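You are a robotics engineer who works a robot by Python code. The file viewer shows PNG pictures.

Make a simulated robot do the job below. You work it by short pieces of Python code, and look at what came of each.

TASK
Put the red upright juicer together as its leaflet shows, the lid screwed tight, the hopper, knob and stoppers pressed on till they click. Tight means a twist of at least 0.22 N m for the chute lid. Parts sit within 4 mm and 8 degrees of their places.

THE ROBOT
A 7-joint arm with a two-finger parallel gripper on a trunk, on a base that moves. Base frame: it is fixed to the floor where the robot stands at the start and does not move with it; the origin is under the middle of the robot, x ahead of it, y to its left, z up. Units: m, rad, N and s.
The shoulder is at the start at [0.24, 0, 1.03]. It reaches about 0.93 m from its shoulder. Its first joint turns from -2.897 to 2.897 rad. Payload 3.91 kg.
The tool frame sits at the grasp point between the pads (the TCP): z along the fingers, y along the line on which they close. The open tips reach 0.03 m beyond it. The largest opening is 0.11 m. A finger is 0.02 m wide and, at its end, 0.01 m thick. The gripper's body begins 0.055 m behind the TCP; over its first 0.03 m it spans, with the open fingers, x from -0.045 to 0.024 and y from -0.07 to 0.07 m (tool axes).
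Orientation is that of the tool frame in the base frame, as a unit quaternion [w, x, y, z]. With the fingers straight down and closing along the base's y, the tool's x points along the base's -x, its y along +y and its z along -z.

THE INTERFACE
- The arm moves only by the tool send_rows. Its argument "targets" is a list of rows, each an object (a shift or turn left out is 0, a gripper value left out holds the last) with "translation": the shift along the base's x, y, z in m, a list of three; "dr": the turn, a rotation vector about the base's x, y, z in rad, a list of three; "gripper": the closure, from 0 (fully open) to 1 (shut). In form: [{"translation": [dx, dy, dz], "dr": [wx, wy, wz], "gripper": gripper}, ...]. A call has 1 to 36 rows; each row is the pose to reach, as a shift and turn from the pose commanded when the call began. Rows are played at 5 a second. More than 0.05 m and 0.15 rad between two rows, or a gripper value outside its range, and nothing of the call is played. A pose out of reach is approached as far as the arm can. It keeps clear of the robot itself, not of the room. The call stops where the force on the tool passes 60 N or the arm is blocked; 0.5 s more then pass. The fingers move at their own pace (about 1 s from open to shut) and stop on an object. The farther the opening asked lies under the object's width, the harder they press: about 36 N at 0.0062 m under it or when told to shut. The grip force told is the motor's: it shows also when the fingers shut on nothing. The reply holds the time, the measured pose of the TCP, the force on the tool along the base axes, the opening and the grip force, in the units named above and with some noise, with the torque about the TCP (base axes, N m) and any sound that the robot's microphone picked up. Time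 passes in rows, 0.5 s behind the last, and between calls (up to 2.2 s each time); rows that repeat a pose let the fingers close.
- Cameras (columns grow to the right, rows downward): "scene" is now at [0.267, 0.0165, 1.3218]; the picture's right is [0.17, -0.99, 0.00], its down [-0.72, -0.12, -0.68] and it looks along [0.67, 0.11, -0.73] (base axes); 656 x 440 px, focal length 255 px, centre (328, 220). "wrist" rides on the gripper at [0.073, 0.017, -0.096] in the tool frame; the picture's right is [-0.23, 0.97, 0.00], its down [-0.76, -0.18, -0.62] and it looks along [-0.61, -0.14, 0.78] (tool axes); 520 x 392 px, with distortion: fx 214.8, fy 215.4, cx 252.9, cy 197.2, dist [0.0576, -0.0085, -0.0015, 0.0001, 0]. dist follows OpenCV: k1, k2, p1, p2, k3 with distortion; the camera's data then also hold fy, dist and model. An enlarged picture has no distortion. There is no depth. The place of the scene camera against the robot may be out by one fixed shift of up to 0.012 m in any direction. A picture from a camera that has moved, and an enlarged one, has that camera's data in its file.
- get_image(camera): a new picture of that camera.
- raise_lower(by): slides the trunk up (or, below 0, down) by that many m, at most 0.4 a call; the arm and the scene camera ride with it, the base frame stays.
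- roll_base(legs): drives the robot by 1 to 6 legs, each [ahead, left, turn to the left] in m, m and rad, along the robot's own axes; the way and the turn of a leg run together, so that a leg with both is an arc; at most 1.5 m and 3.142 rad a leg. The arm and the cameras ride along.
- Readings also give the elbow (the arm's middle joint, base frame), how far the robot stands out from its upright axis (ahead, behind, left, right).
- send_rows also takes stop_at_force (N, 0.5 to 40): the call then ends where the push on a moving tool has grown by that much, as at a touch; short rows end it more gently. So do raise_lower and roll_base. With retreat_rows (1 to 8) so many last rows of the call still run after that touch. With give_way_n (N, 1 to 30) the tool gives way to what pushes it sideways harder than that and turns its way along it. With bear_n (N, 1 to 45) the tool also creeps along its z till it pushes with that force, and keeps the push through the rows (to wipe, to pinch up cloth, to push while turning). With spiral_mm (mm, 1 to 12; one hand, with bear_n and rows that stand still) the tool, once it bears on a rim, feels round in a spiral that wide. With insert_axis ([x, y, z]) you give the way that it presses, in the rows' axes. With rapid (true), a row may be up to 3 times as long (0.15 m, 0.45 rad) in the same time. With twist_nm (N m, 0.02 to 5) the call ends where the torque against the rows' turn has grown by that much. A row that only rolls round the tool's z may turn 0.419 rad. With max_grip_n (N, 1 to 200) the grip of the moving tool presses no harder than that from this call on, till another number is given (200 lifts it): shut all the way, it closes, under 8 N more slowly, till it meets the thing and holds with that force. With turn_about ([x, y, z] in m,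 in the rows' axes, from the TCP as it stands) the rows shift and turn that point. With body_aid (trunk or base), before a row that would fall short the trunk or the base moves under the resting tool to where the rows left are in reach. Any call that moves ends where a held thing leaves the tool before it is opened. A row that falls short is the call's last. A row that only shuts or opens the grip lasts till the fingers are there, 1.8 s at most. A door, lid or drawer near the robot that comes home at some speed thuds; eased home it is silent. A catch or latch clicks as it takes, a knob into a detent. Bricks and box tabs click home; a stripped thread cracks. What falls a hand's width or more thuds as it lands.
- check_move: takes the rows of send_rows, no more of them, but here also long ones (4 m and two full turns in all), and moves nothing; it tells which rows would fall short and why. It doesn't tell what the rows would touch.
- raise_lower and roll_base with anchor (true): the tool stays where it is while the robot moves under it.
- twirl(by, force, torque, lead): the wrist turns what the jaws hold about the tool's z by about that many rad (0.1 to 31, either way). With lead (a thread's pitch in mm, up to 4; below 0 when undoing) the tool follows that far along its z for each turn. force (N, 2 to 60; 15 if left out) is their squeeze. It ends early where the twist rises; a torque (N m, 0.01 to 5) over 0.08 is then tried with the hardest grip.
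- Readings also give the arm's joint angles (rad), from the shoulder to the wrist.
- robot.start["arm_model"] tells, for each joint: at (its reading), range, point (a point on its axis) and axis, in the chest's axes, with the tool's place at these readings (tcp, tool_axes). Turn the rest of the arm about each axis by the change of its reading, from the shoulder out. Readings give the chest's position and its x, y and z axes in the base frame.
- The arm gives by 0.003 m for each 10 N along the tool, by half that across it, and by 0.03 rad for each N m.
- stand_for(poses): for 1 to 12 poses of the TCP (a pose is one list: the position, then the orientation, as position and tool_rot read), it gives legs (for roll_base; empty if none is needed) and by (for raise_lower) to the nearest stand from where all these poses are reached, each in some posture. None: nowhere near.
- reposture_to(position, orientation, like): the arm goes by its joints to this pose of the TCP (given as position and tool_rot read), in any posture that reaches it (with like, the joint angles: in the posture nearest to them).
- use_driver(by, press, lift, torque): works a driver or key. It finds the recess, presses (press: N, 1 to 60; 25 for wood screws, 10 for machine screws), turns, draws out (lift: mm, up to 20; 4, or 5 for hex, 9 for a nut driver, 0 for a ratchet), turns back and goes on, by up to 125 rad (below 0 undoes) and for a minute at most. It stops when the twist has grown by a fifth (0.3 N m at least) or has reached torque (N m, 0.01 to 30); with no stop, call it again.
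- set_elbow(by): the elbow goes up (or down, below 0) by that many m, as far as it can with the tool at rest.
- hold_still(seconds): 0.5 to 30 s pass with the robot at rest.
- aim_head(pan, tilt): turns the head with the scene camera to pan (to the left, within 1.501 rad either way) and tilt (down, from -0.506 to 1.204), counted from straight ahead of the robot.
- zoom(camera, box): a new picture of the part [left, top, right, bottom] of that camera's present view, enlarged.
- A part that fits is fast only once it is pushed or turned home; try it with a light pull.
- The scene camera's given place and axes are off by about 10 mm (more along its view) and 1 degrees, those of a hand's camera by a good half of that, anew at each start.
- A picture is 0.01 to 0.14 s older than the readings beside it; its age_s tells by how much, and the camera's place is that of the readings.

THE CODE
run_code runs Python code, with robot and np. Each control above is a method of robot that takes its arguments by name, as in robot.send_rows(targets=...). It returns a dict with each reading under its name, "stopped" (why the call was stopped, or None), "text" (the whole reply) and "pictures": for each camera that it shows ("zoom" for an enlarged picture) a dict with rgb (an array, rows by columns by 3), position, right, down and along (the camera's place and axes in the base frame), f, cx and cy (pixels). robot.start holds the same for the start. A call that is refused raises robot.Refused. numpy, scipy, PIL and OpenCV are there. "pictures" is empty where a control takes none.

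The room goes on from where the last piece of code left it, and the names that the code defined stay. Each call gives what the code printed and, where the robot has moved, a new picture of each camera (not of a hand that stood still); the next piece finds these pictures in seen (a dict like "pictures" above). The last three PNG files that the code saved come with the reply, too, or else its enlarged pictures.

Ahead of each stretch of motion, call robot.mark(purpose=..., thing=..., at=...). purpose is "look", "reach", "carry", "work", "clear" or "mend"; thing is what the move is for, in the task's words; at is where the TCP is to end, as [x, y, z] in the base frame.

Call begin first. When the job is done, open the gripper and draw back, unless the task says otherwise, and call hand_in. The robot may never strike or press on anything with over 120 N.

Request:
begin()

```text
The code runs in /workdir/runs/start0.
t: 0.0
position: [0.531, -0.2985, 1.0163]
tool_rot: [-0.001, 0.0, 1.0, 0.0]
force: [-0.1, -0.4, -0.2]
wrist_torque: [0.02, 0.0, 0.01]
width: 0.1098
finger_force: 0.0
joint angles: [-0.169, 1.669, 1.117, 1.963, 1.292, 1.946, 1.271]
elbow: [0.5967, 0.028, 1.0817]
trunk travel left (down, up): [-0.545, 0.137]
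robot x, y, heading: [-0.0025, -0.0002, 0.003]
stands out: [0.662, 0.34, 0.34, 0.368]
chest position: [0.1404, -0.0004, 1.0306]
chest axes: [[1.0, 0.0, 0.0], [0.0, 1.0, 0.0], [0.0, 0.0, 1.0]]
head pan, tilt: [0.168, 0.817]
at 0 s; pictures: scene, wrist
```

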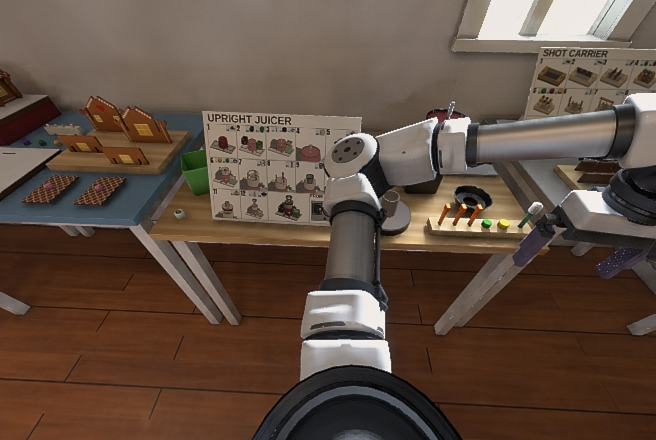

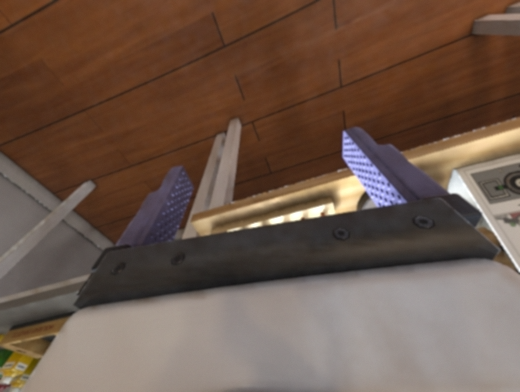

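```python
from PIL import Image
import json
def save(p,name):
    Image.fromarray(p['rgb'] if isinstance(p,dict) else p).save(name)
z=robot.zoom(camera='scene',box=[195,105,375,230]); save(z['pictures']['zoom'],'a.png')
print({k:(v if k!='rgb' else v.shape) for k,v in z['pictures']['zoom'].items()})
z=robot.zoom(camera='scene',box=[370,90,570,260]); save(z['pictures']['zoom'],'b.png')
print(robot.start.keys())
print(robot.start['arm_model'])
print({k:(v if k!='rgb' else v.shape) for k,v in robot.start['pictures']['wrist'].items()})
print({k:(v if k!='rgb' else v.shape) for k,v in robot.start['pictures']['scene'].items()})
```

```text
{'position': array([0.267 , 0.0165, 1.3218]), 'right': array([ 0.1676, -0.9859,  0.    ]), 'down': array([-0.7187, -0.1222, -0.6845]), 'along': array([ 0.6748,  0.1147, -0.729 ]), 'f': 896.5, 'cx': 479.4, 'cy': 404.8, 'age_s': 0.021, 'rgb': (440, 656, 3)}
dict_keys(['stopped', 'text', 't', 'position', 'tool_rot', 'force', 'wrist_torque', 'width', 'finger_force', 'joint angles', 'elbow', 'trunk travel left (down, up)', 'robot x, y, heading', 'stands out', 'chest position', 'chest axes', 'head pan, tilt', 'pictures', 'arm_model'])
{'at': [-0.16912, 1.66784, 1.11631, 1.96437, 1.29085, 1.94587, 1.2706], 'range': [[-2.86234, 2.86234], [-1.15192, 2.16421], [-2.56563, 2.56563], [0.03491, 2.56563], [-2.86234, 2.86234], [-2.00713, 2.00713], [-3.00197, 3.00197]], 'point': [[0.1, 0.0, 0.1], [0.1, 0.0, 0.0], [0.206, 0.0181, 0.0105], [0.4571, 0.0288, 0.0503], [0.4588, -0.0802, 0.1016], [0.3914, -0.2978, 0.1913], [0.3914, -0.2978, 0.1213]], 'axis': [[0.0, 0.0, -1.0], [0.1683, -0.9857, 0.0], [0.9811, 0.1675, 0.0968], [0.1596, -0.4182, -0.8942], [-0.2753, -0.8888, 0.3665], [0.9552, -0.2959, -0.0001], [-0.0001, 0.0, -1.0]], 'slides': [False, False, False, False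, False, False, False], 'tcp': [0.3914, -0.2978, -0.0137], 'tool_axes': [[-1.0, 0.0001, 0.0001], [0.0001, 1.0, 0.0], [-0.0001, 0.0, -1.0]]}
{'position': array([ 0.4584, -0.2811,  1.1133]), 'right': array([ 0.2274,  0.9738, -0.0014]), 'down': array([ 0.762 , -0.1772,  0.6228]), 'along': array([ 0.6062, -0.1427, -0.7824]), 'f': 214.8, 'cx': 252.9, 'cy': 197.2, 'fy': 215.4, 'dist': array([ 0.0576, -0.0085, -0.0015,  0.0001,  0.    ]), 'model': 'radial', 'age_s': 0.036, 'rgb': (392, 520, 3)}
{'position': array([0.267 , 0.0165, 1.3218]), 'right': array([ 0.1676, -0.9859,  0.    ]), 'down': array([-0.7187, -0.1222, -0.6845]), 'along': array([ 0.6748,  0.1147, -0.729 ]), 'f': 254.7, 'cx': 328.0, 'cy': 220.0, 'age_s': 0.021, 'rgb': (440, 656, 3)}
at 0 s; pictures: a.png, b.png
```

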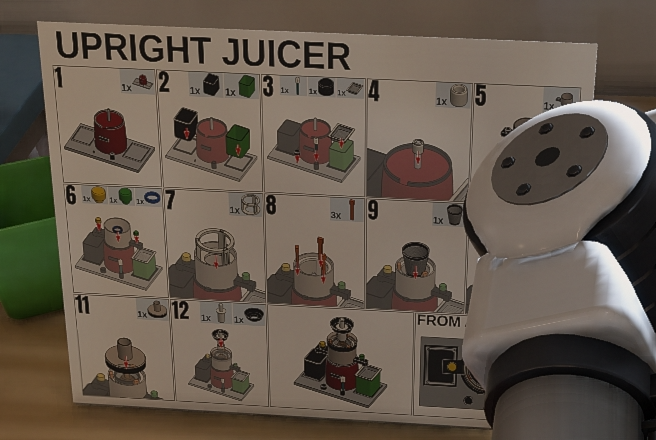

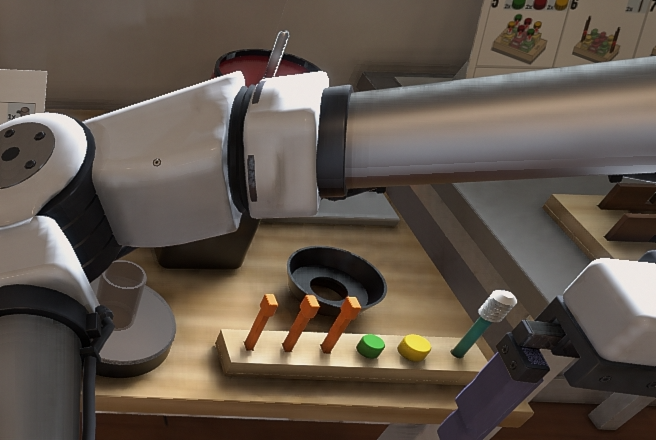

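```python
def zs(box,name,cam='scene'):
    z=robot.zoom(camera=cam,box=box); save(z['pictures']['zoom'],name); return z['pictures']['zoom']
zs([205,120,295,162],'a.png');zs([205,155,295,195],'b.png');zs([205,185,305,228],'c.png')
```

```text
at 0 s; pictures: a.png, b.png, c.png
```

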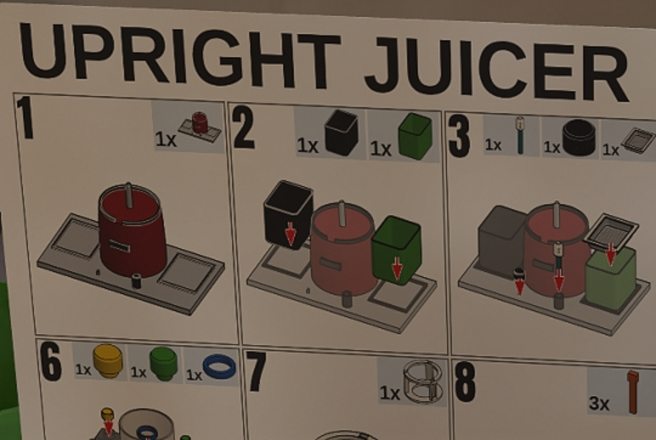

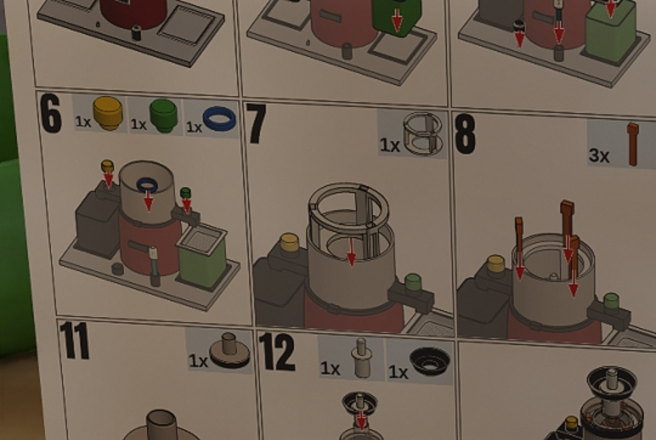

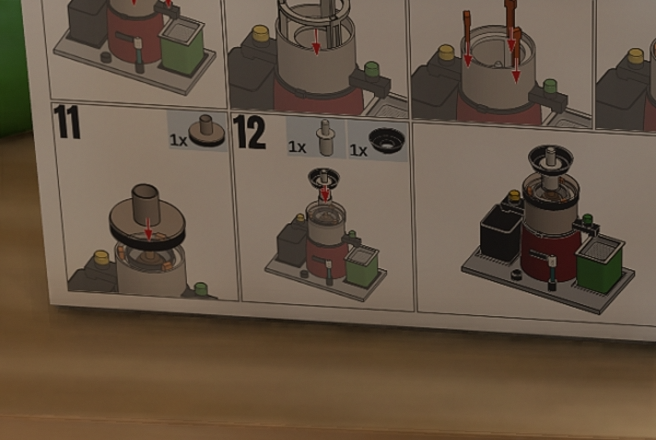

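```python
zs([262,122,352,182],'a.png');zs([262,160,352,228],'b.png');zs([140,130,260,250],'c.png')
```

```text
at 0 s; pictures: a.png, b.png, c.png
```

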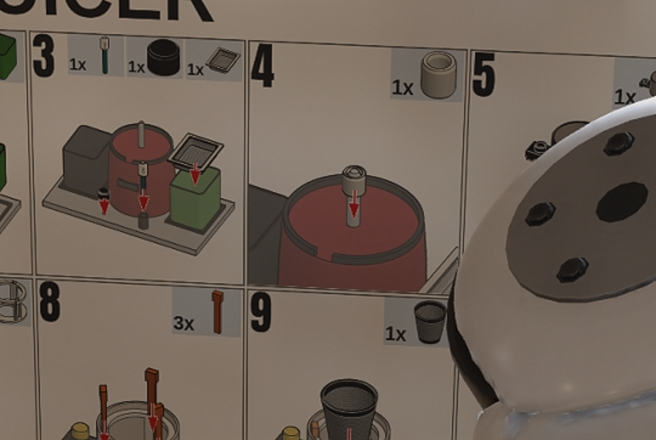

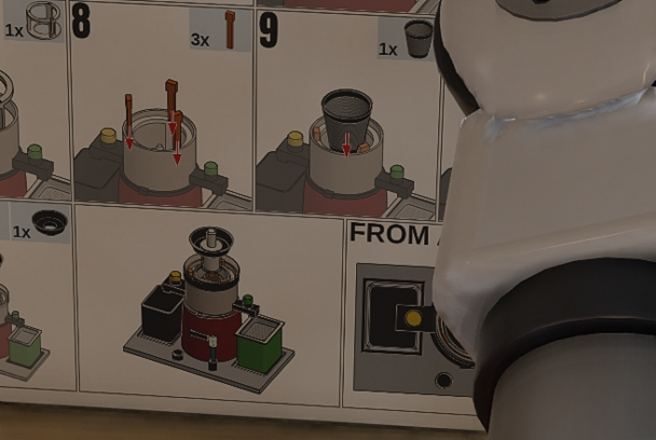

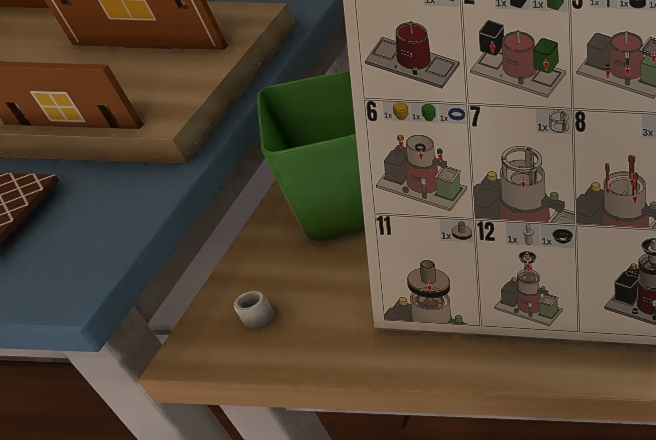

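```python
from scipy.spatial.transform import Rotation as Rot
from scipy.optimize import least_squares
AM=robot.start['arm_model']
Q0=np.array(AM['at']);PT=np.array(AM['point']);AX=np.array(AM['axis']);AX/=np.linalg.norm(AX,axis=1)[:,None]
RNG=np.array(AM['range']);TCP0=np.array(AM['tcp']);TA0=np.array(AM['tool_axes']).T
def fk(q):
    R=np.eye(3);t=np.zeros(3);pts=[]
    for i in range(7):
        p=R@PT[i]+t;a=R@AX[i];pts.append(p)
        Ri=Rot.from_rotvec(a*(q[i]-Q0[i])).as_matrix()
        R=Ri@R;t=Ri@(t-p)+p
    return R@TCP0+t,R@TA0,np.array(pts)
p,R,pts=fk(np.zeros(7));print(p.round(3),R.round(2),pts.round(3))
# elbow circle
def ik(p,R,q0,w=0.02):
    def f(q):
        a,B,_=fk(q);return np.r_[a-p,0.3*Rot.from_matrix(B@R.T).as_rotvec(),w*0.01*(q-q0)]
    s=least_squares(f,np.clip(q0,RNG[:,0]+1e-3,RNG[:,1]-1e-3),bounds=(RNG[:,0],RNG[:,1]));return s.x,np.linalg.norm(s.fun[:6])
rng=np.random.default_rng(0)
out=[]
for i in range(40):
    q,e=ik(TCP0,TA0,rng.uniform(RNG[:,0],RNG[:,1]))
    if e<1e-3: out.append(np.r_[fk(q)[2][3]+[0.14,0,1.03],q])
out=np.array(out);print(out[np.argsort(out[:,2])].round(2))
print(robot.start['text'])
```

```text
[ 0.1   -0.    -0.925] [[-1. -0.  0.]
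 [-0.  1. -0.]
 [-0. -0. -1.]] [[ 0.1    0.     0.1  ]
 [ 0.1    0.     0.   ]
 [ 0.1    0.    -0.108]
 [ 0.135 -0.    -0.36 ]
 [ 0.1   -0.    -0.475]
 [ 0.1   -0.    -0.72 ]
 [ 0.1   -0.    -0.79 ]]
[[ 0.6   0.02  1.06 -0.14  1.61  1.08  1.96  1.33  2.01  1.25]
 [ 0.6   0.02  1.06 -0.14  1.61  1.08  1.96  1.33  2.01  1.25]
 [ 0.6   0.02  1.06 -0.14  1.61  1.08  1.96 -1.82 -2.01 -1.89]
 [ 0.21 -0.36  1.06  1.73  1.61 -1.08  1.96 -1.33  2.01 -2.84]
 [ 0.21 -0.36  1.06  1.73  1.61 -1.08  1.96  1.82 -2.01  0.3 ]
 [ 0.21 -0.36  1.06  1.73  1.61 -1.08  1.96  1.82 -2.01  0.3 ]
 [ 0.21 -0.36  1.06  1.73  1.61 -1.08  1.96  1.82 -2.    0.3 ]
 [ 0.58  0.05  1.13 -0.24  1.82  1.22  1.96 -1.95 -1.79 -1.82]
 [ 0.58  0.05  1.14 -0.25  1.85  1.24  1.96  1.18  1.76  1.34]
 [ 0.58  0.05  1.15 -0.26  1.88  1.25  1.96  1.16  1.73  1.35]
 [ 0.18 -0.33  1.17  1.87  1.93 -1.28  1.96 -1.13  1.69 -2.96]
 [ 0.17 -0.32  1.19  1.89  2.   -1.32  1.96 -1.08  1.62 -3.  ]
 [ 0.17 -0.32  1.19  1.89  2.   -1.32  1.96 -1.08  1.62 -3.  ]
 [ 0.17 -0.31  1.2   1.89  2.03 -1.34  1.96  2.08 -1.6   0.13]
 [ 0.55  0.06  1.21 -0.31  2.07  1.36  1.96 -2.11 -1.56 -1.7 ]
 [ 0.55  0.06  1.21 -0.31  2.07  1.36  1.96 -2.11 -1.55 -1.7 ]
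 [ 0.53  0.06  1.24 -0.33  2.16  1.42  1.96 -2.18 -1.47 -1.65]
 [ 0.53  0.06  1.24 -0.33  2.16  1.42  1.96 -2.18 -1.47 -1.65]
 [ 0.53  0.06  1.24 -0.33  2.16  1.42  1.96 -2.18 -1.47 -1.65]
 [ 0.53  0.06  1.24 -0.33  2.16  1.42  1.96  0.97  1.47  1.49]
 [ 0.53  0.06  1.24 -0.33  2.16  1.42  1.96  0.97  1.47  1.49]
 [ 0.53  0.06  1.24 -0.33  2.16  1.42  1.96  0.97  1.47  1.49]
 [ 0.53  0.06  1.24 -0.33  2.16  1.42  1.96  0.97  1.47  1.49]
 [ 0.53  0.06  1.24 -0.33  2.16  1.42  1.96  0.97  1.47  1.49]]
t: 0.0
position: [0.531, -0.2985, 1.0163]
tool_rot: [-0.001, 0.0, 1.0, 0.0]
force: [-0.1, -0.4, -0.2]
wrist_torque: [0.02, 0.0, 0.01]
width: 0.1098
finger_force: 0.0
joint angles: [-0.169, 1.669, 1.117, 1.963, 1.292, 1.946, 1.271]
elbow: [0.5967, 0.028, 1.0817]
trunk travel left (down, up): [-0.545, 0.137]
robot x, y, heading: [-0.0025, -0.0002, 0.003]
stands out: [0.662, 0.34, 0.34, 0.368]
chest position: [0.1404, -0.0004, 1.0306]
chest axes: [[1.0, 0.0, 0.0], [0.0, 1.0, 0.0], [0.0, 0.0, 1.0]]
head pan, tilt: [0.168, 0.817]
at 0 s; pictures: none, as the robot has not moved
```

```python
robot.mark(purpose='look',thing='room at the right of the juicer table',at=[0.531,-0.2985,1.016])
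r=robot.aim_head(pan=-0.75,tilt=0.75);print(r['text'])
```

```text
t: 1.6
position: [0.531, -0.2985, 1.0163]
tool_rot: [-0.001, 0.0, 1.0, 0.0]
force: [0.4, 0.3, -0.5]
wrist_torque: [0.0, 0.01, 0.04]
width: 0.1098
finger_force: 0.0
joint angles: [-0.169, 1.669, 1.117, 1.963, 1.292, 1.946, 1.271]
elbow: [0.5967, 0.028, 1.0817]
trunk travel left (down, up): [-0.545, 0.137]
robot x, y, heading: [-0.0025, -0.0002, 0.003]
stands out: [0.662, 0.34, 0.34, 0.368]
chest position: [0.1404, -0.0004, 1.0306]
chest axes: [[1.0, 0.0, 0.0], [0.0, 1.0, 0.0], [0.0, 0.0, 1.0]]
head pan, tilt: [-0.75, 0.75]
at 2 s; pictures: scene, wrist
```

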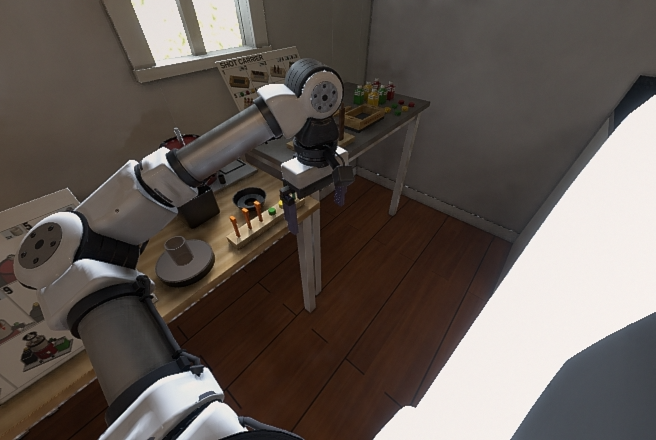

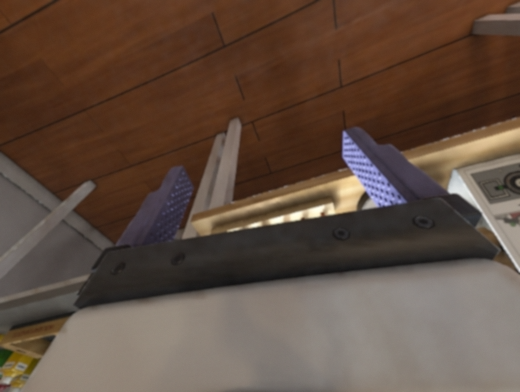

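```python
def q2R(q): return Rot.from_quat([q[1],q[2],q[3],q[0]]).as_matrix()
def R2q(R):
    q=Rot.from_matrix(R).as_quat();return [q[3],q[0],q[1],q[2]]
def Rz(a): return Rot.from_rotvec([0,0,a]).as_matrix()
RD=np.diag([-1.,1,-1])
def Ryaw(a): return Rz(a)@RD
S={'p':np.array([0.531,-0.2985,1.0163]),'R':RD.copy(),'last':r}
def brief(r):
    print('t',r['t'],'pos',np.round(r['position'],4),'yaw %.3f'%yaw_of(q2R(r['tool_rot'])),'z',q2R(r['tool_rot'])[:,2].round(3),'F',r['force'],'T',r['wrist_torque'],'w',r['width'],'ff',r['finger_force'],'stop',r['stopped'])
    print('  q',r['joint angles'],'elb',r['elbow'],'chest',r['chest position'],'base',r['robot x, y, heading'])
    known=('t:','position','tool_rot','force:','wrist_torque','width','finger_force','joint angles','elbow','trunk travel','robot x','stands out','chest','head pan')
    for l in r['text'].split('\n'):
        if not l.startswith(known): print('  >>',l)
def yaw_of(R): return np.arctan2(-R[0,1],R[1,1])
def path_rows(way,p0,R0,step=0.04,astep=0.12):
    # way: list of (p,R,grip or None); smooth polyline sampled in rows
    rows=[];p,R=p0,R0
    for w in way:
        p1,R1,g=w[:3]; st=w[3] if len(w)>3 else step
        p1=np.array(p1,float) if p1 is not None else p;R1=R if R1 is None else R1
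        rv=Rot.from_matrix(R1@R.T).as_rotvec()
        n=max(1,int(np.ceil(max(np.linalg.norm(p1-p)/st,np.linalg.norm(rv)/astep)-1e-6)))
        for i in range(1,n+1):
            pi=p+(p1-p)*i/n;Ri=Rot.from_rotvec(rv*i/n).as_matrix()@R
            row={'translation':(pi-p0).tolist(),'dr':Rot.from_matrix(Ri@R0.T).as_rotvec().tolist()}
            if g is not None: row['gripper']=float(g)
            rows.append(row)
        p,R=p1,R1
    return rows,p,R
rows,p,R=path_rows([([0.26,-0.62,1.016],Ryaw(-0.5),None)],S['p'],S['R'])
c=robot.check_move(targets=rows);print(c['text'])
robot.mark(purpose='look',thing='juicer parts on the table',at=[0.26,-0.62,1.15])
r=robot.send_rows(targets=rows);brief(r)
r=robot.raise_lower(by=0.135);brief(r)
r=robot.aim_head(pan=0.05,tilt=0.8);brief(r)
```

```text
every row is in reach
t 4.3 pos [ 0.2579 -0.6201  1.0163] yaw -0.501 z [ 0.001  0.006 -1.   ] F [-0.2, -0.1, -0.9] T [0.0, -0.02, 0.01] w 0.1098 ff 0.1 stop None
  q [0.963, 1.895, 1.522, 1.1, 1.299, 1.765, 1.546] elb [0.4031, -0.301, 1.1444] chest [0.1398, -0.0005, 1.0273] base [-0.0025, -0.0002, 0.003]
  >> joints allow a turn about the tool's z of: [1.396, -4.538]
t 6.4 pos [ 0.2591 -0.6206  1.1518] yaw -0.501 z [ 0.     0.002 -1.   ] F [-0.5, 0.6, 0.1] T [0.02, 0.04, 0.02] w 0.1098 ff 0.1 stop None
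  q [0.958, 1.89, 1.52, 1.108, 1.302, 1.758, 1.543] elb [0.4038, -0.2974, 1.2821] chest [0.14, 0.0013, 1.1654] base [-0.0025, -0.0002, 0.003]
t 8.0 pos [ 0.2593 -0.6194  1.1517] yaw -0.501 z [ 0.     0.002 -1.   ] F [-0.3, 0.5, -0.3] T [-0.01, -0.01, -0.02] w 0.1098 ff 0.0 stop None
  q [0.958, 1.892, 1.52, 1.108, 1.302, 1.759, 1.543] elb [0.4089, -0.2973, 1.2807] chest [0.1399, 0.0014, 1.1654] base [-0.0025, -0.0002, 0.003]
at 8 s; pictures: scene, wrist
```

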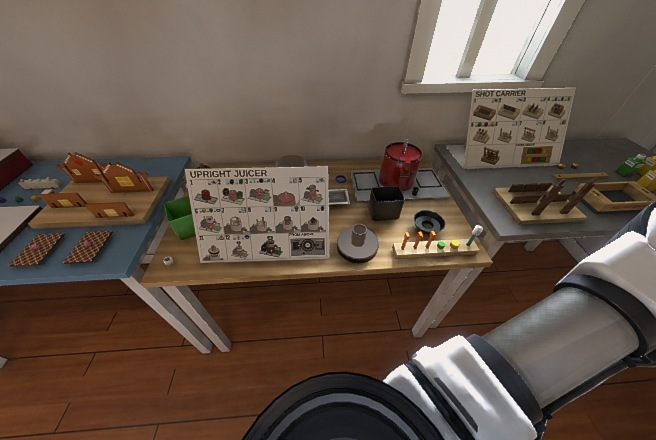

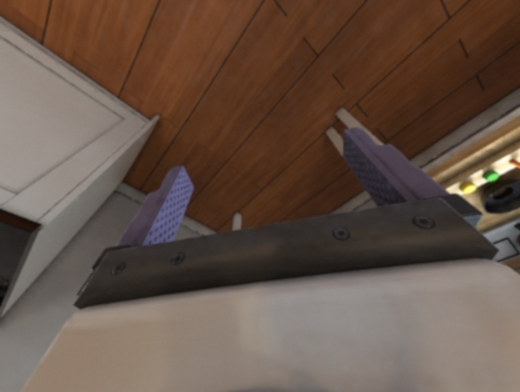

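```python
V1=seen['scene']
zs([268,172,338,212],'a.png');zs([270,202,340,238],'b.png');zs([255,228,335,266],'c.png')
```

```text
at 8 s; pictures: a.png, b.png, c.png
```

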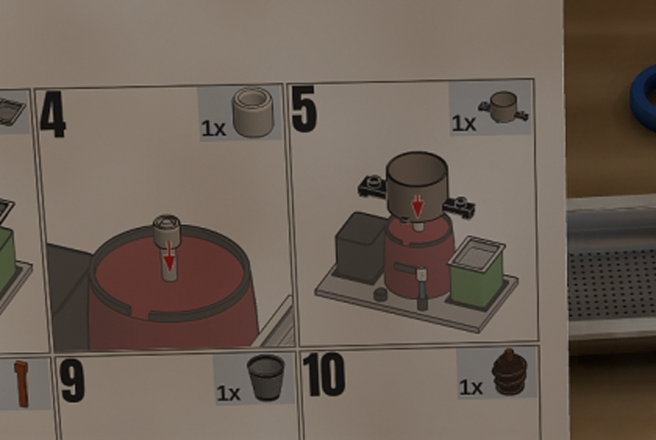

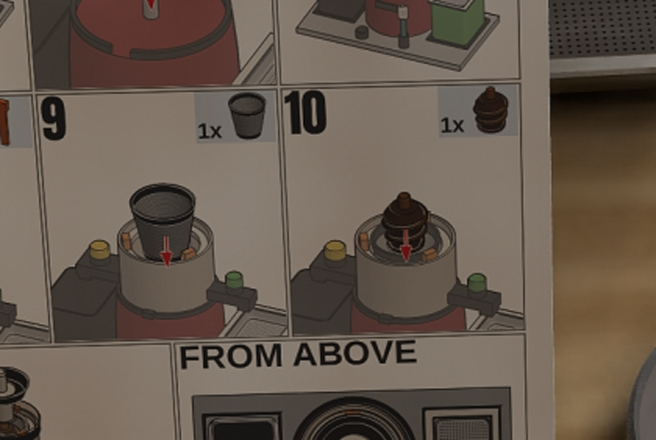

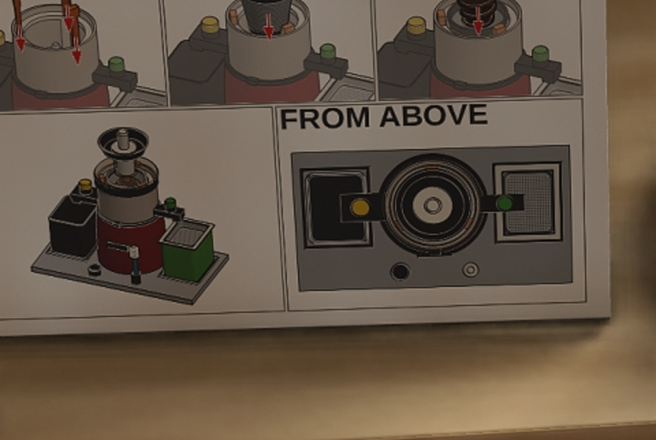

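```python
A1=zs([345,130,455,210],'a.png');A2=zs([385,200,495,272],'b.png');A3=zs([270,145,390,270],'c.png')
```

```text
at 8 s; pictures: a.png, b.png, c.png
```

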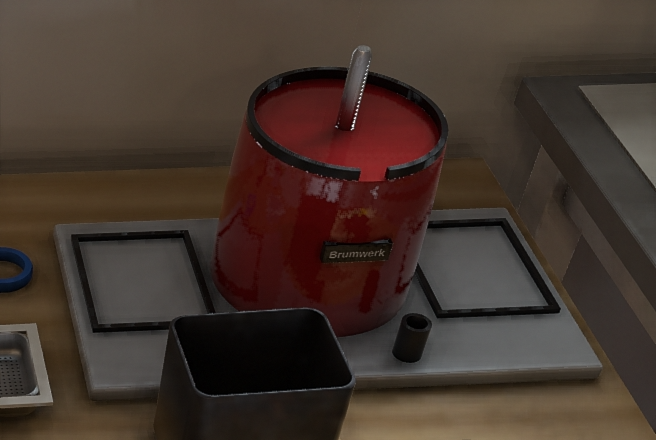

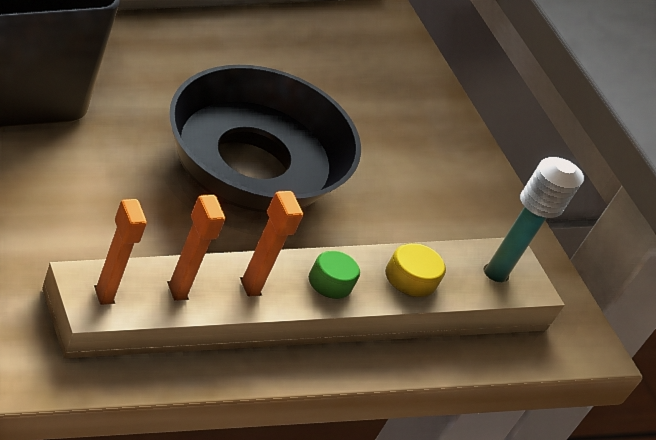

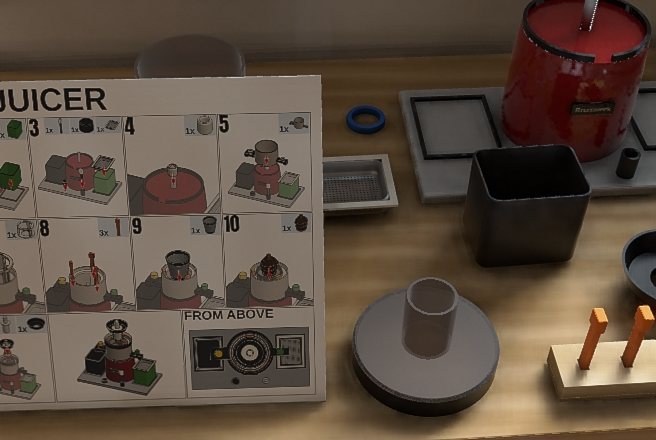

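```python
import time, cv2
def ray(P,u,v):
    if 'dist' in P and P.get('dist') is not None:
        K=np.array([[P['f'],0,P['cx']],[0,P.get('fy',P['f']),P['cy']],[0,0,1]])
        x,y=cv2.undistortPoints(np.array([[[u,v]]],float),K,np.array(P['dist']))[0,0]
    else: x,y=(u-P['cx'])/P['f'],(v-P['cy'])/P.get('fy',P['f'])
    d=np.array(P['along'])+x*np.array(P['right'])+y*np.array(P['down'])
    return np.array(P['position']),d/np.linalg.norm(d)
def onz(P,u,v,z):
    o,d=ray(P,u,v);return o+d*(z-o[2])/d[2]
def tri(obs):
    A=np.zeros((3,3));b=np.zeros(3);rs=[]
    for P,u,v in obs:
        o,d=ray(P,u,v);M=np.eye(3)-np.outer(d,d);A+=M;b+=M@o;rs.append((o,M))
    x=np.linalg.solve(A,b);return x,[round(float(np.linalg.norm(M@(x-o))),4) for o,M in rs]
def proj(P,X):
    X=np.atleast_2d(X)-np.array(P['position'])
    z=X@np.array(P['along']);x=X@np.array(P['right'])/z;y=X@np.array(P['down'])/z
    if 'dist' in P and P.get('dist') is not None:
        k1,k2,p1,p2,k3=P['dist'];r2=x*x+y*y;c=1+k1*r2+k2*r2*r2+k3*r2**3
        x,y=x*c+2*p1*x*y+p2*(r2+2*x*x),y*c+p1*(r2+2*y*y)+2*p2*x*y
    return np.c_[P['f']*x+P['cx'],P.get('fy',P['f'])*y+P['cy']]
V0=robot.start['pictures']['scene']
B1=zs([135,245,245,360],'a.png');B2=zs([395,240,505,345],'b.png');B3=zs([140,150,250,225],'c.png')
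print({k:v for k,v in V1.items() if k!='rgb'})
```

```text
{'position': array([0.2694, 0.0051, 1.459 ]), 'right': array([ 0.0509, -0.9987,  0.    ]), 'down': array([-0.7158, -0.0365, -0.6974]), 'along': array([ 0.6965,  0.0355, -0.7167]), 'f': 254.7, 'cx': 328.0, 'cy': 220.0, 'age_s': 0.026}
at 8 s; pictures: a.png, b.png, c.png
```

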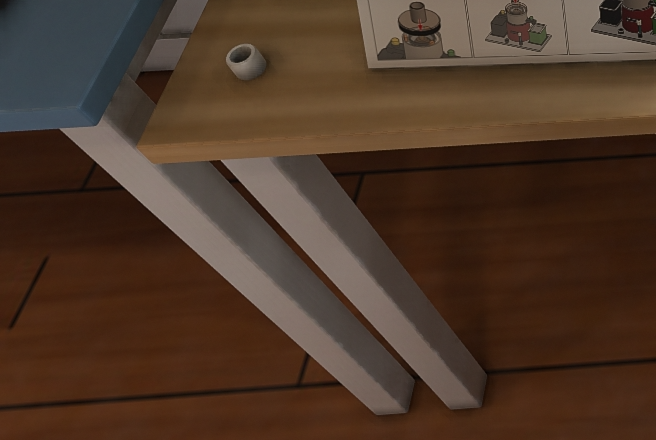

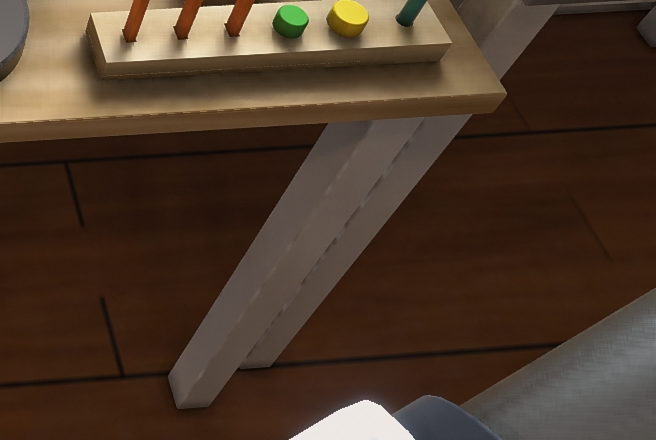

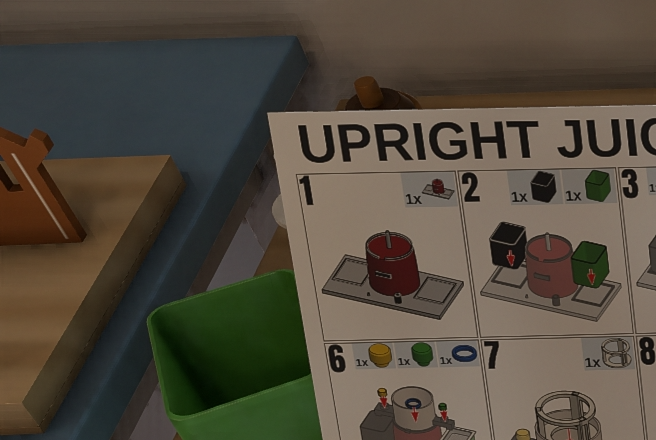

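```python
np.set_printoptions(precision=4,suppress=True,linewidth=160)
print('legL',onz(B1,480,408,0),onz(B1,449,409,0),onz(B1,488,372,0))
print('legR',onz(B2,177,408,0),onz(B2,209,406,0))
Z0=dict(V0); Z0.update(f=896.5,cx=479.4,cy=404.8)
print('leaf TL',tri([(Z0,38,22),(B3,267,112)]))
print('leaf BL',tri([(Z0,72,403),(B1,368,68)]))
print('leaf TR',tri([(Z0,597,44),(A3,321,75)]))
for z in (0.68,0.70,0.72,0.74,0.76):
    print(z,'FL',onz(B1,137,147,z),'FR',onz(B2,506,92,z),'BR',onz(A1,483,160,z),'leafBL',onz(B1,368,68,z),'leafBR',onz(A3,326,402,z))
print('cornerFL',tri([(V0,149.5,233),(B1,137,147)]))
print('sleeve',tri([(V0,179.3,212.5),(B1,243,54)]))
```

```text
legL [ 0.685   0.5496 -0.    ] [0.6815 0.5922 0.    ] [0.7324 0.5534 0.    ]
legR [ 0.8088 -0.4424  0.    ] [ 0.8136 -0.485   0.    ]
leaf TL (array([0.8808, 0.4616, 1.0237]), [0.0002, 0.0002])
leaf BL (array([0.7283, 0.4478, 0.7632]), [0.0011, 0.0011])
leaf TR (array([0.9212, 0.0389, 1.0209]), [0.0006, 0.0006])
0.68 FL [0.6899 0.6729 0.68  ] FR [ 0.8422 -0.5715  0.68  ] BR [ 1.5269 -0.4888  0.68  ] leafBL [0.7839 0.4998 0.68  ] leafBR [0.8239 0.0281 0.68  ]
0.7 FL [0.6791 0.6558 0.7   ] FR [ 0.8275 -0.5567  0.7   ] BR [ 1.4947 -0.4761  0.7   ] leafBL [0.7707 0.4871 0.7   ] leafBR [0.8097 0.0275 0.7   ]
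0.72 FL [0.6683 0.6386 0.72  ] FR [ 0.8128 -0.5419  0.72  ] BR [ 1.4624 -0.4634  0.72  ] leafBL [0.7575 0.4744 0.72  ] leafBR [0.7955 0.0269 0.72  ]
0.74 FL [0.6575 0.6215 0.74  ] FR [ 0.7981 -0.527   0.74  ] BR [ 1.4301 -0.4507  0.74  ] leafBL [0.7443 0.4617 0.74  ] leafBR [0.7812 0.0263 0.74  ]
0.76 FL [0.6467 0.6043 0.76  ] FR [ 0.7834 -0.5122  0.76  ] BR [ 1.3978 -0.4381  0.76  ] leafBL [0.7311 0.449  0.76  ] leafBR [0.767  0.0257 0.76  ]
cornerFL (array([0.6427, 0.5957, 0.7691]), [0.0013, 0.0013])
sleeve (array([0.7318, 0.5549, 0.7714]), [0.0006, 0.0006])
at 8 s; pictures: none, as the robot has not moved
```

```python
import pickle,os
VIEWS={}
def mosaic(cam,box,s=6.0,name=None):
    W,H=(656,440) if cam=='scene' else (520,392)
    tw,th=W/s,H/s
    l,t,rr,b=box
    nx=max(1,int(np.ceil((rr-l)/(tw*0.9))));ny=max(1,int(np.ceil((b-t)/(th*0.9))))
    xs=np.linspace(l,max(l,rr-tw),nx) if nx>1 else [(l+rr-tw)/2];ys=np.linspace(t,max(t,b-th),ny) if ny>1 else [(t+b-th)/2]
    tiles=[]
    for y in ys:
        for x in xs:
            x=min(max(x,0),W-tw);y=min(max(y,0),H-th)
            tiles.append(robot.zoom(camera=cam,box=[x,y,x+tw,y+th])['pictures']['zoom'])
    f=float(np.median([p['f'] for p in tiles]))
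    xr=[(-p['cx']/p['f'],(p['rgb'].shape[1]-1-p['cx'])/p['f']) for p in tiles];yr=[(-p['cy']/p['f'],(p['rgb'].shape[0]-1-p['cy'])/p['f']) for p in tiles]
    x0,x1=np.min(xr),np.max(xr);y0,y1=np.min(yr),np.max(yr)
    Wb,Hb=int((x1-x0)*f)+1,int((y1-y0)*f)+1;cx,cy=-x0*f,-y0*f
    acc=np.zeros((Hb,Wb,3),np.float32);wt=np.zeros((Hb,Wb),np.float32)
    for p in tiles:
        k=f/p['f'];M=np.array([[k,0,cx-k*p['cx']],[0,k,cy-k*p['cy']]])
        h,w=p['rgb'].shape[:2]
        ww=np.minimum(np.minimum(np.arange(w)+1,w-np.arange(w))[None],np.minimum(np.arange(h)+1,h-np.arange(h))[:,None]).astype(np.float32)
        wi=cv2.warpAffine(ww,M,(Wb,Hb));acc+=cv2.warpAffine(p['rgb'].astype(np.float32),M,(Wb,Hb),flags=cv2.INTER_CUBIC,borderMode=cv2.BORDER_REPLICATE)*wi[...,None];wt+=wi
    P={k:np.mean([p[k] for p in tiles],axis=0) for k in ('position','right','down','along')}
    P.update(f=f,cx=cx,cy=cy,rgb=np.clip(acc/np.maximum(wt,1e-6)[...,None],0,255).astype(np.uint8),cam=cam,read={k:v for k,v in S['last'].items() if k not in('pictures','text')},spread=np.ptp([p['position'] for p in tiles],axis=0))
    if name: VIEWS[name]=P
    return P
S['last']=r
t0=time.time()
M=mosaic('scene',[130,130,510,290],name='s1');print(time.time()-t0,M['rgb'].shape,M['spread'],M['f'])
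save(M,'a.png');print(r['text'])
```

```text
15.708556890487671 (959, 2279, 3) [0. 0. 0.] 1527.1
t: 8.0
position: [0.2593, -0.6194, 1.1517]
tool_rot: [0.0, 0.248, 0.969, 0.001]
force: [-0.3, 0.5, -0.3]
wrist_torque: [-0.01, -0.01, -0.02]
width: 0.1098
finger_force: 0.0
joint angles: [0.958, 1.892, 1.52, 1.108, 1.302, 1.759, 1.543]
elbow: [0.4089, -0.2973, 1.2807]
trunk travel left (down, up): [-0.68, 0.002]
robot x, y, heading: [-0.0025, -0.0002, 0.003]
stands out: [0.477, 0.34, 0.34, 0.687]
chest position: [0.1399, 0.0014, 1.1654]
chest axes: [[1.0, 0.0, 0.0], [0.0, 1.0, 0.0], [0.0, 0.0, 1.0]]
head pan, tilt: [0.051, 0.799]
at 8 s; pictures: none, as the robot has not moved
```

View /workdir/runs/start0/a.png

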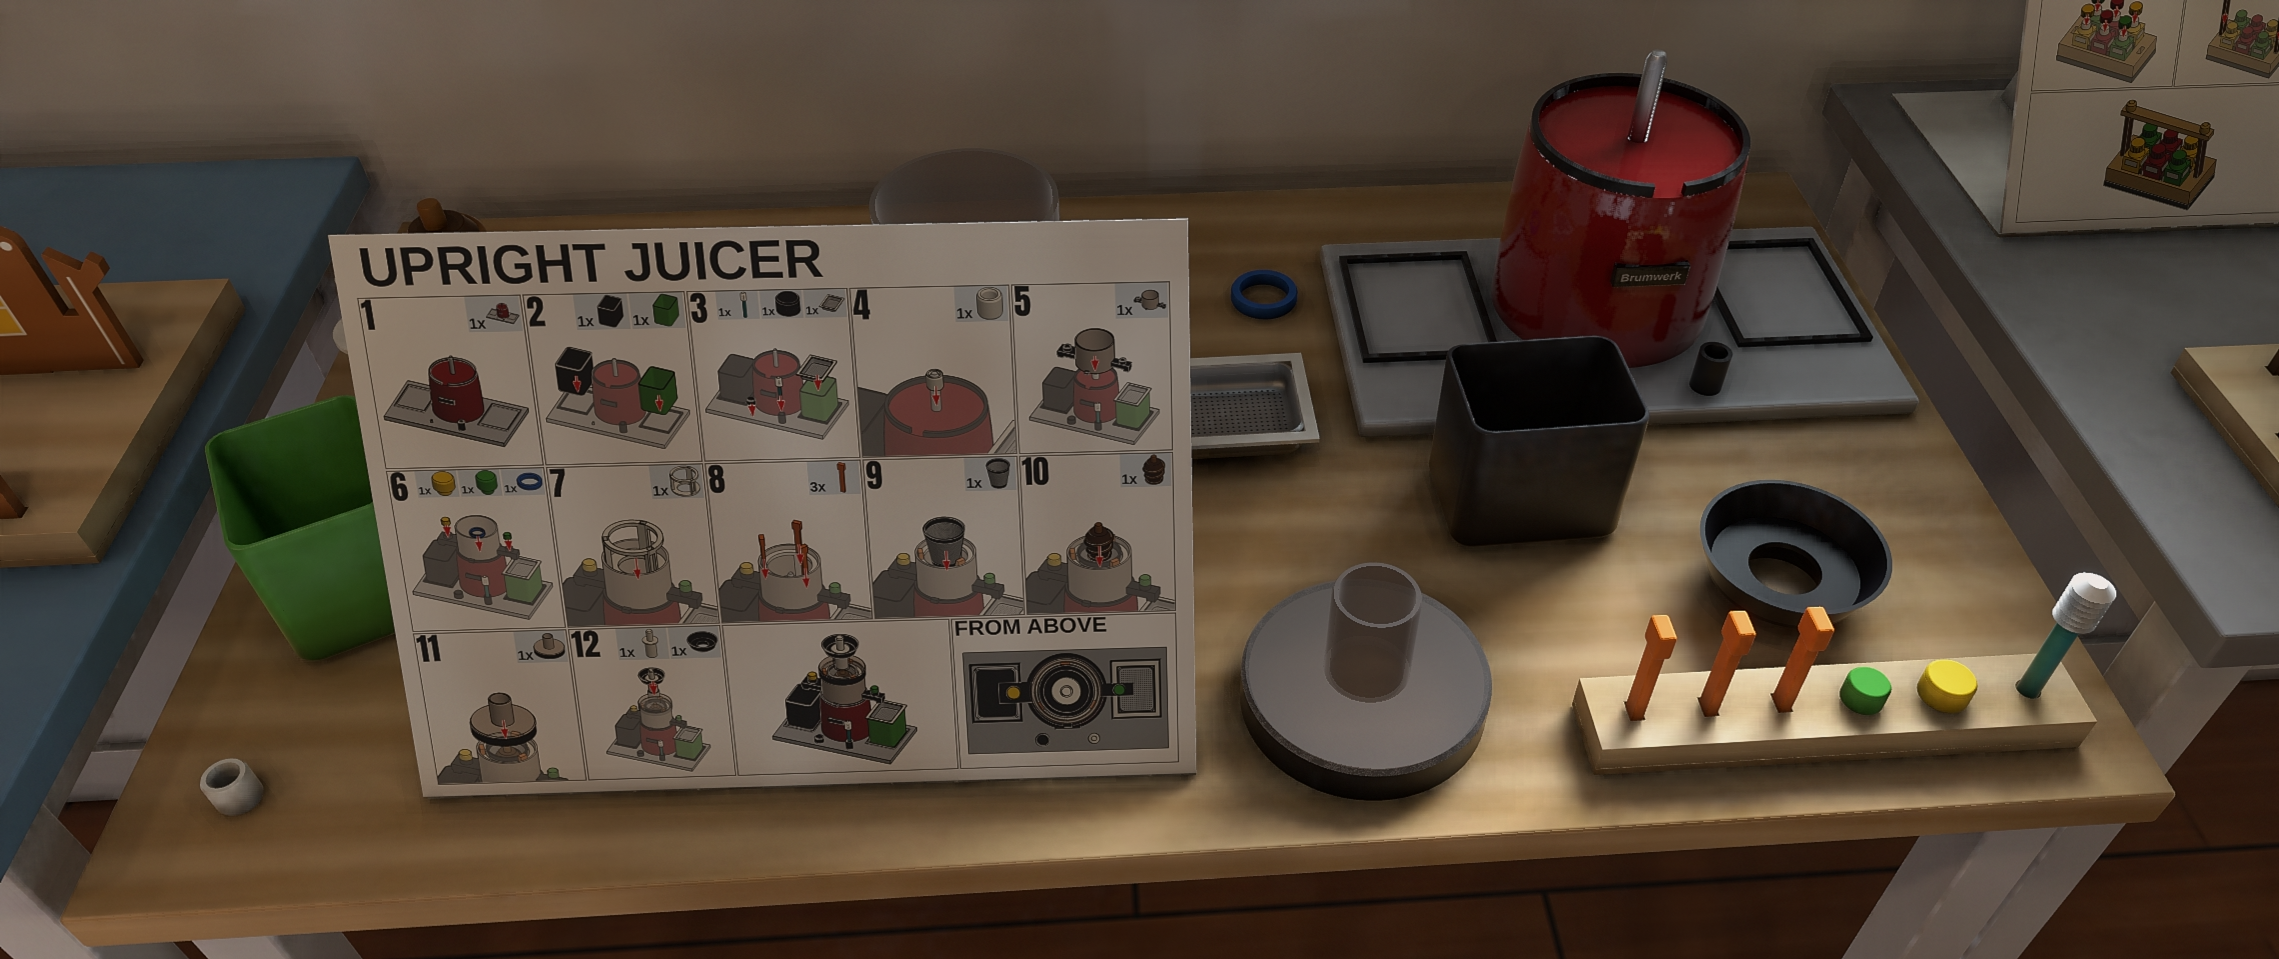

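```python
M=VIEWS['s1']
W1=seen['wrist']
print('cabinet',onz(W1,158,118,0),onz(W1,0,15,0),onz(W1,120,182,0))
zt=0.757
for n,(u,v,z) in dict(plBL=(1322,245,zt+.012),plBR=(1812,228,zt+.012),plFR=(1917,400,zt+.012),plFL=(1357,425,zt+.012),motorfront=(1625,361,zt+.012),holder=(1706,385,zt+.012),cupFL=(1457,545,zt),cupFR=(1615,537,zt),ring=(1264,292,zt+.008),lid=(1367,675,zt+.025),hopper=(1785,575,zt),w1=(1636,714,zt+.02),brush=(2029,690,zt+.02),sleeve=(238,795,zt),greenFL=(307,660,zt),auger=(428,205,zt+.09),bowl=(964,205,zt+.09)).items(): print(n,onz(M,u,v,z))
for z in (0.88,0.9,0.92):print('shaft',onz(M,1640,138,z))
```

```text
cabinet [ 0.1608 -1.2475  0.    ] [-0.5014 -1.372   0.    ] [ 0.2345 -1.8198  0.    ]
plBL [ 1.2643 -0.0487  0.769 ]
plBR [ 1.3069 -0.4339  0.769 ]
plFR [ 1.1006 -0.458   0.769 ]
plFL [ 1.0547 -0.0702  0.769 ]
motorfront [ 1.1332 -0.2625  0.769 ]
holder [ 1.1094 -0.3152  0.769 ]
cupFL [ 0.9558 -0.1324  0.757 ]
cupFR [ 0.9682 -0.2343  0.757 ]
ring [ 1.2069 -0.0047  0.765 ]
lid [ 0.8253 -0.0689  0.782 ]
hopper [ 0.94  -0.336  0.757]
w1 [ 0.8089 -0.2192  0.777 ]
brush [ 0.8376 -0.4451  0.777 ]
sleeve [0.7288 0.5531 0.757 ]
greenFL [0.8252 0.5588 0.757 ]
auger [1.1684 0.5916 0.847 ]
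bowl [1.1878 0.2111 0.847 ]
shaft [ 1.2467 -0.2672  0.88  ]
shaft [ 1.213  -0.2578  0.9   ]
shaft [ 1.1792 -0.2484  0.92  ]
at 8 s; pictures: none, as the robot has not moved
```

```python
robot.mark(purpose='reach',thing='juicer parts on the table',at=[0.70,-0.62,1.15])
r=robot.roll_base(legs=[[0.44,0.0,0.0]]);brief(r)
r=robot.aim_head(pan=0.1,tilt=1.0);brief(r);S['last']=r
```

```text
t 10.8 pos [ 0.6986 -0.6225  1.1507] yaw -0.505 z [ 0.001  0.002 -1.   ] F [-0.2, -0.3, -0.4] T [0.0, 0.0, 0.03] w 0.1098 ff 0.1 stop None
  q [0.958, 1.892, 1.518, 1.108, 1.302, 1.759, 1.543] elb [0.8484, -0.3022, 1.2826] chest [0.5829, -0.0007, 1.1654] base [0.4382, -0.0008, -0.006]
t 11.9 pos [ 0.7007 -0.622   1.1508] yaw -0.505 z [ 0.  0. -1.] F [0.4, -0.5, 0.8] T [0.01, -0.01, -0.01] w 0.1098 ff 0.1 stop None
  q [0.958, 1.892, 1.52, 1.108, 1.302, 1.759, 1.543] elb [0.8489, -0.3028, 1.2815] chest [0.5831, -0.0006, 1.1656] base [0.4433, -0.0026, -0.003]
at 12 s; pictures: scene, wrist
```

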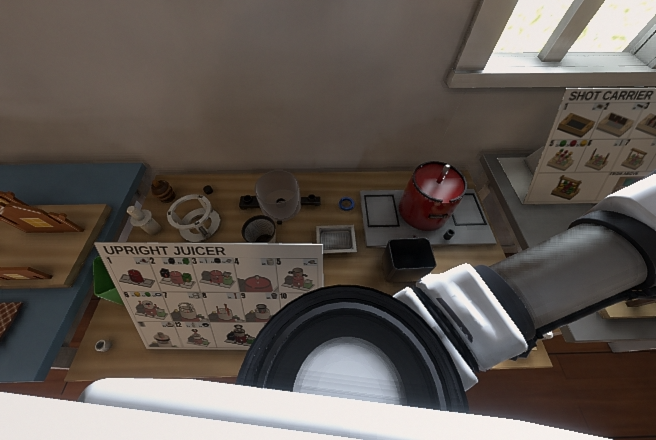

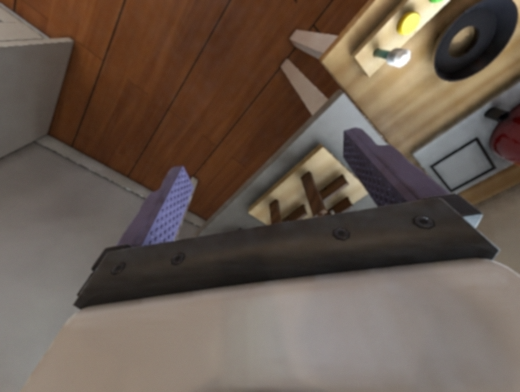

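```python
M=mosaic('scene',[80,145,520,365],name='s2');save(M,'s2.png')
W=mosaic('wrist',[310,0,520,215],name='w2');save(W,'w2.png');print(W['f'],W['rgb'].shape)
print(M['position'],M['right'],M['along'])
```

```text
1328.85 (1275, 1225, 3)
[0.6977 0.0073 1.4404] [ 0.0976 -0.9952  0.    ] [ 0.5371  0.0527 -0.8419]
at 12 s; pictures: w2.png
```

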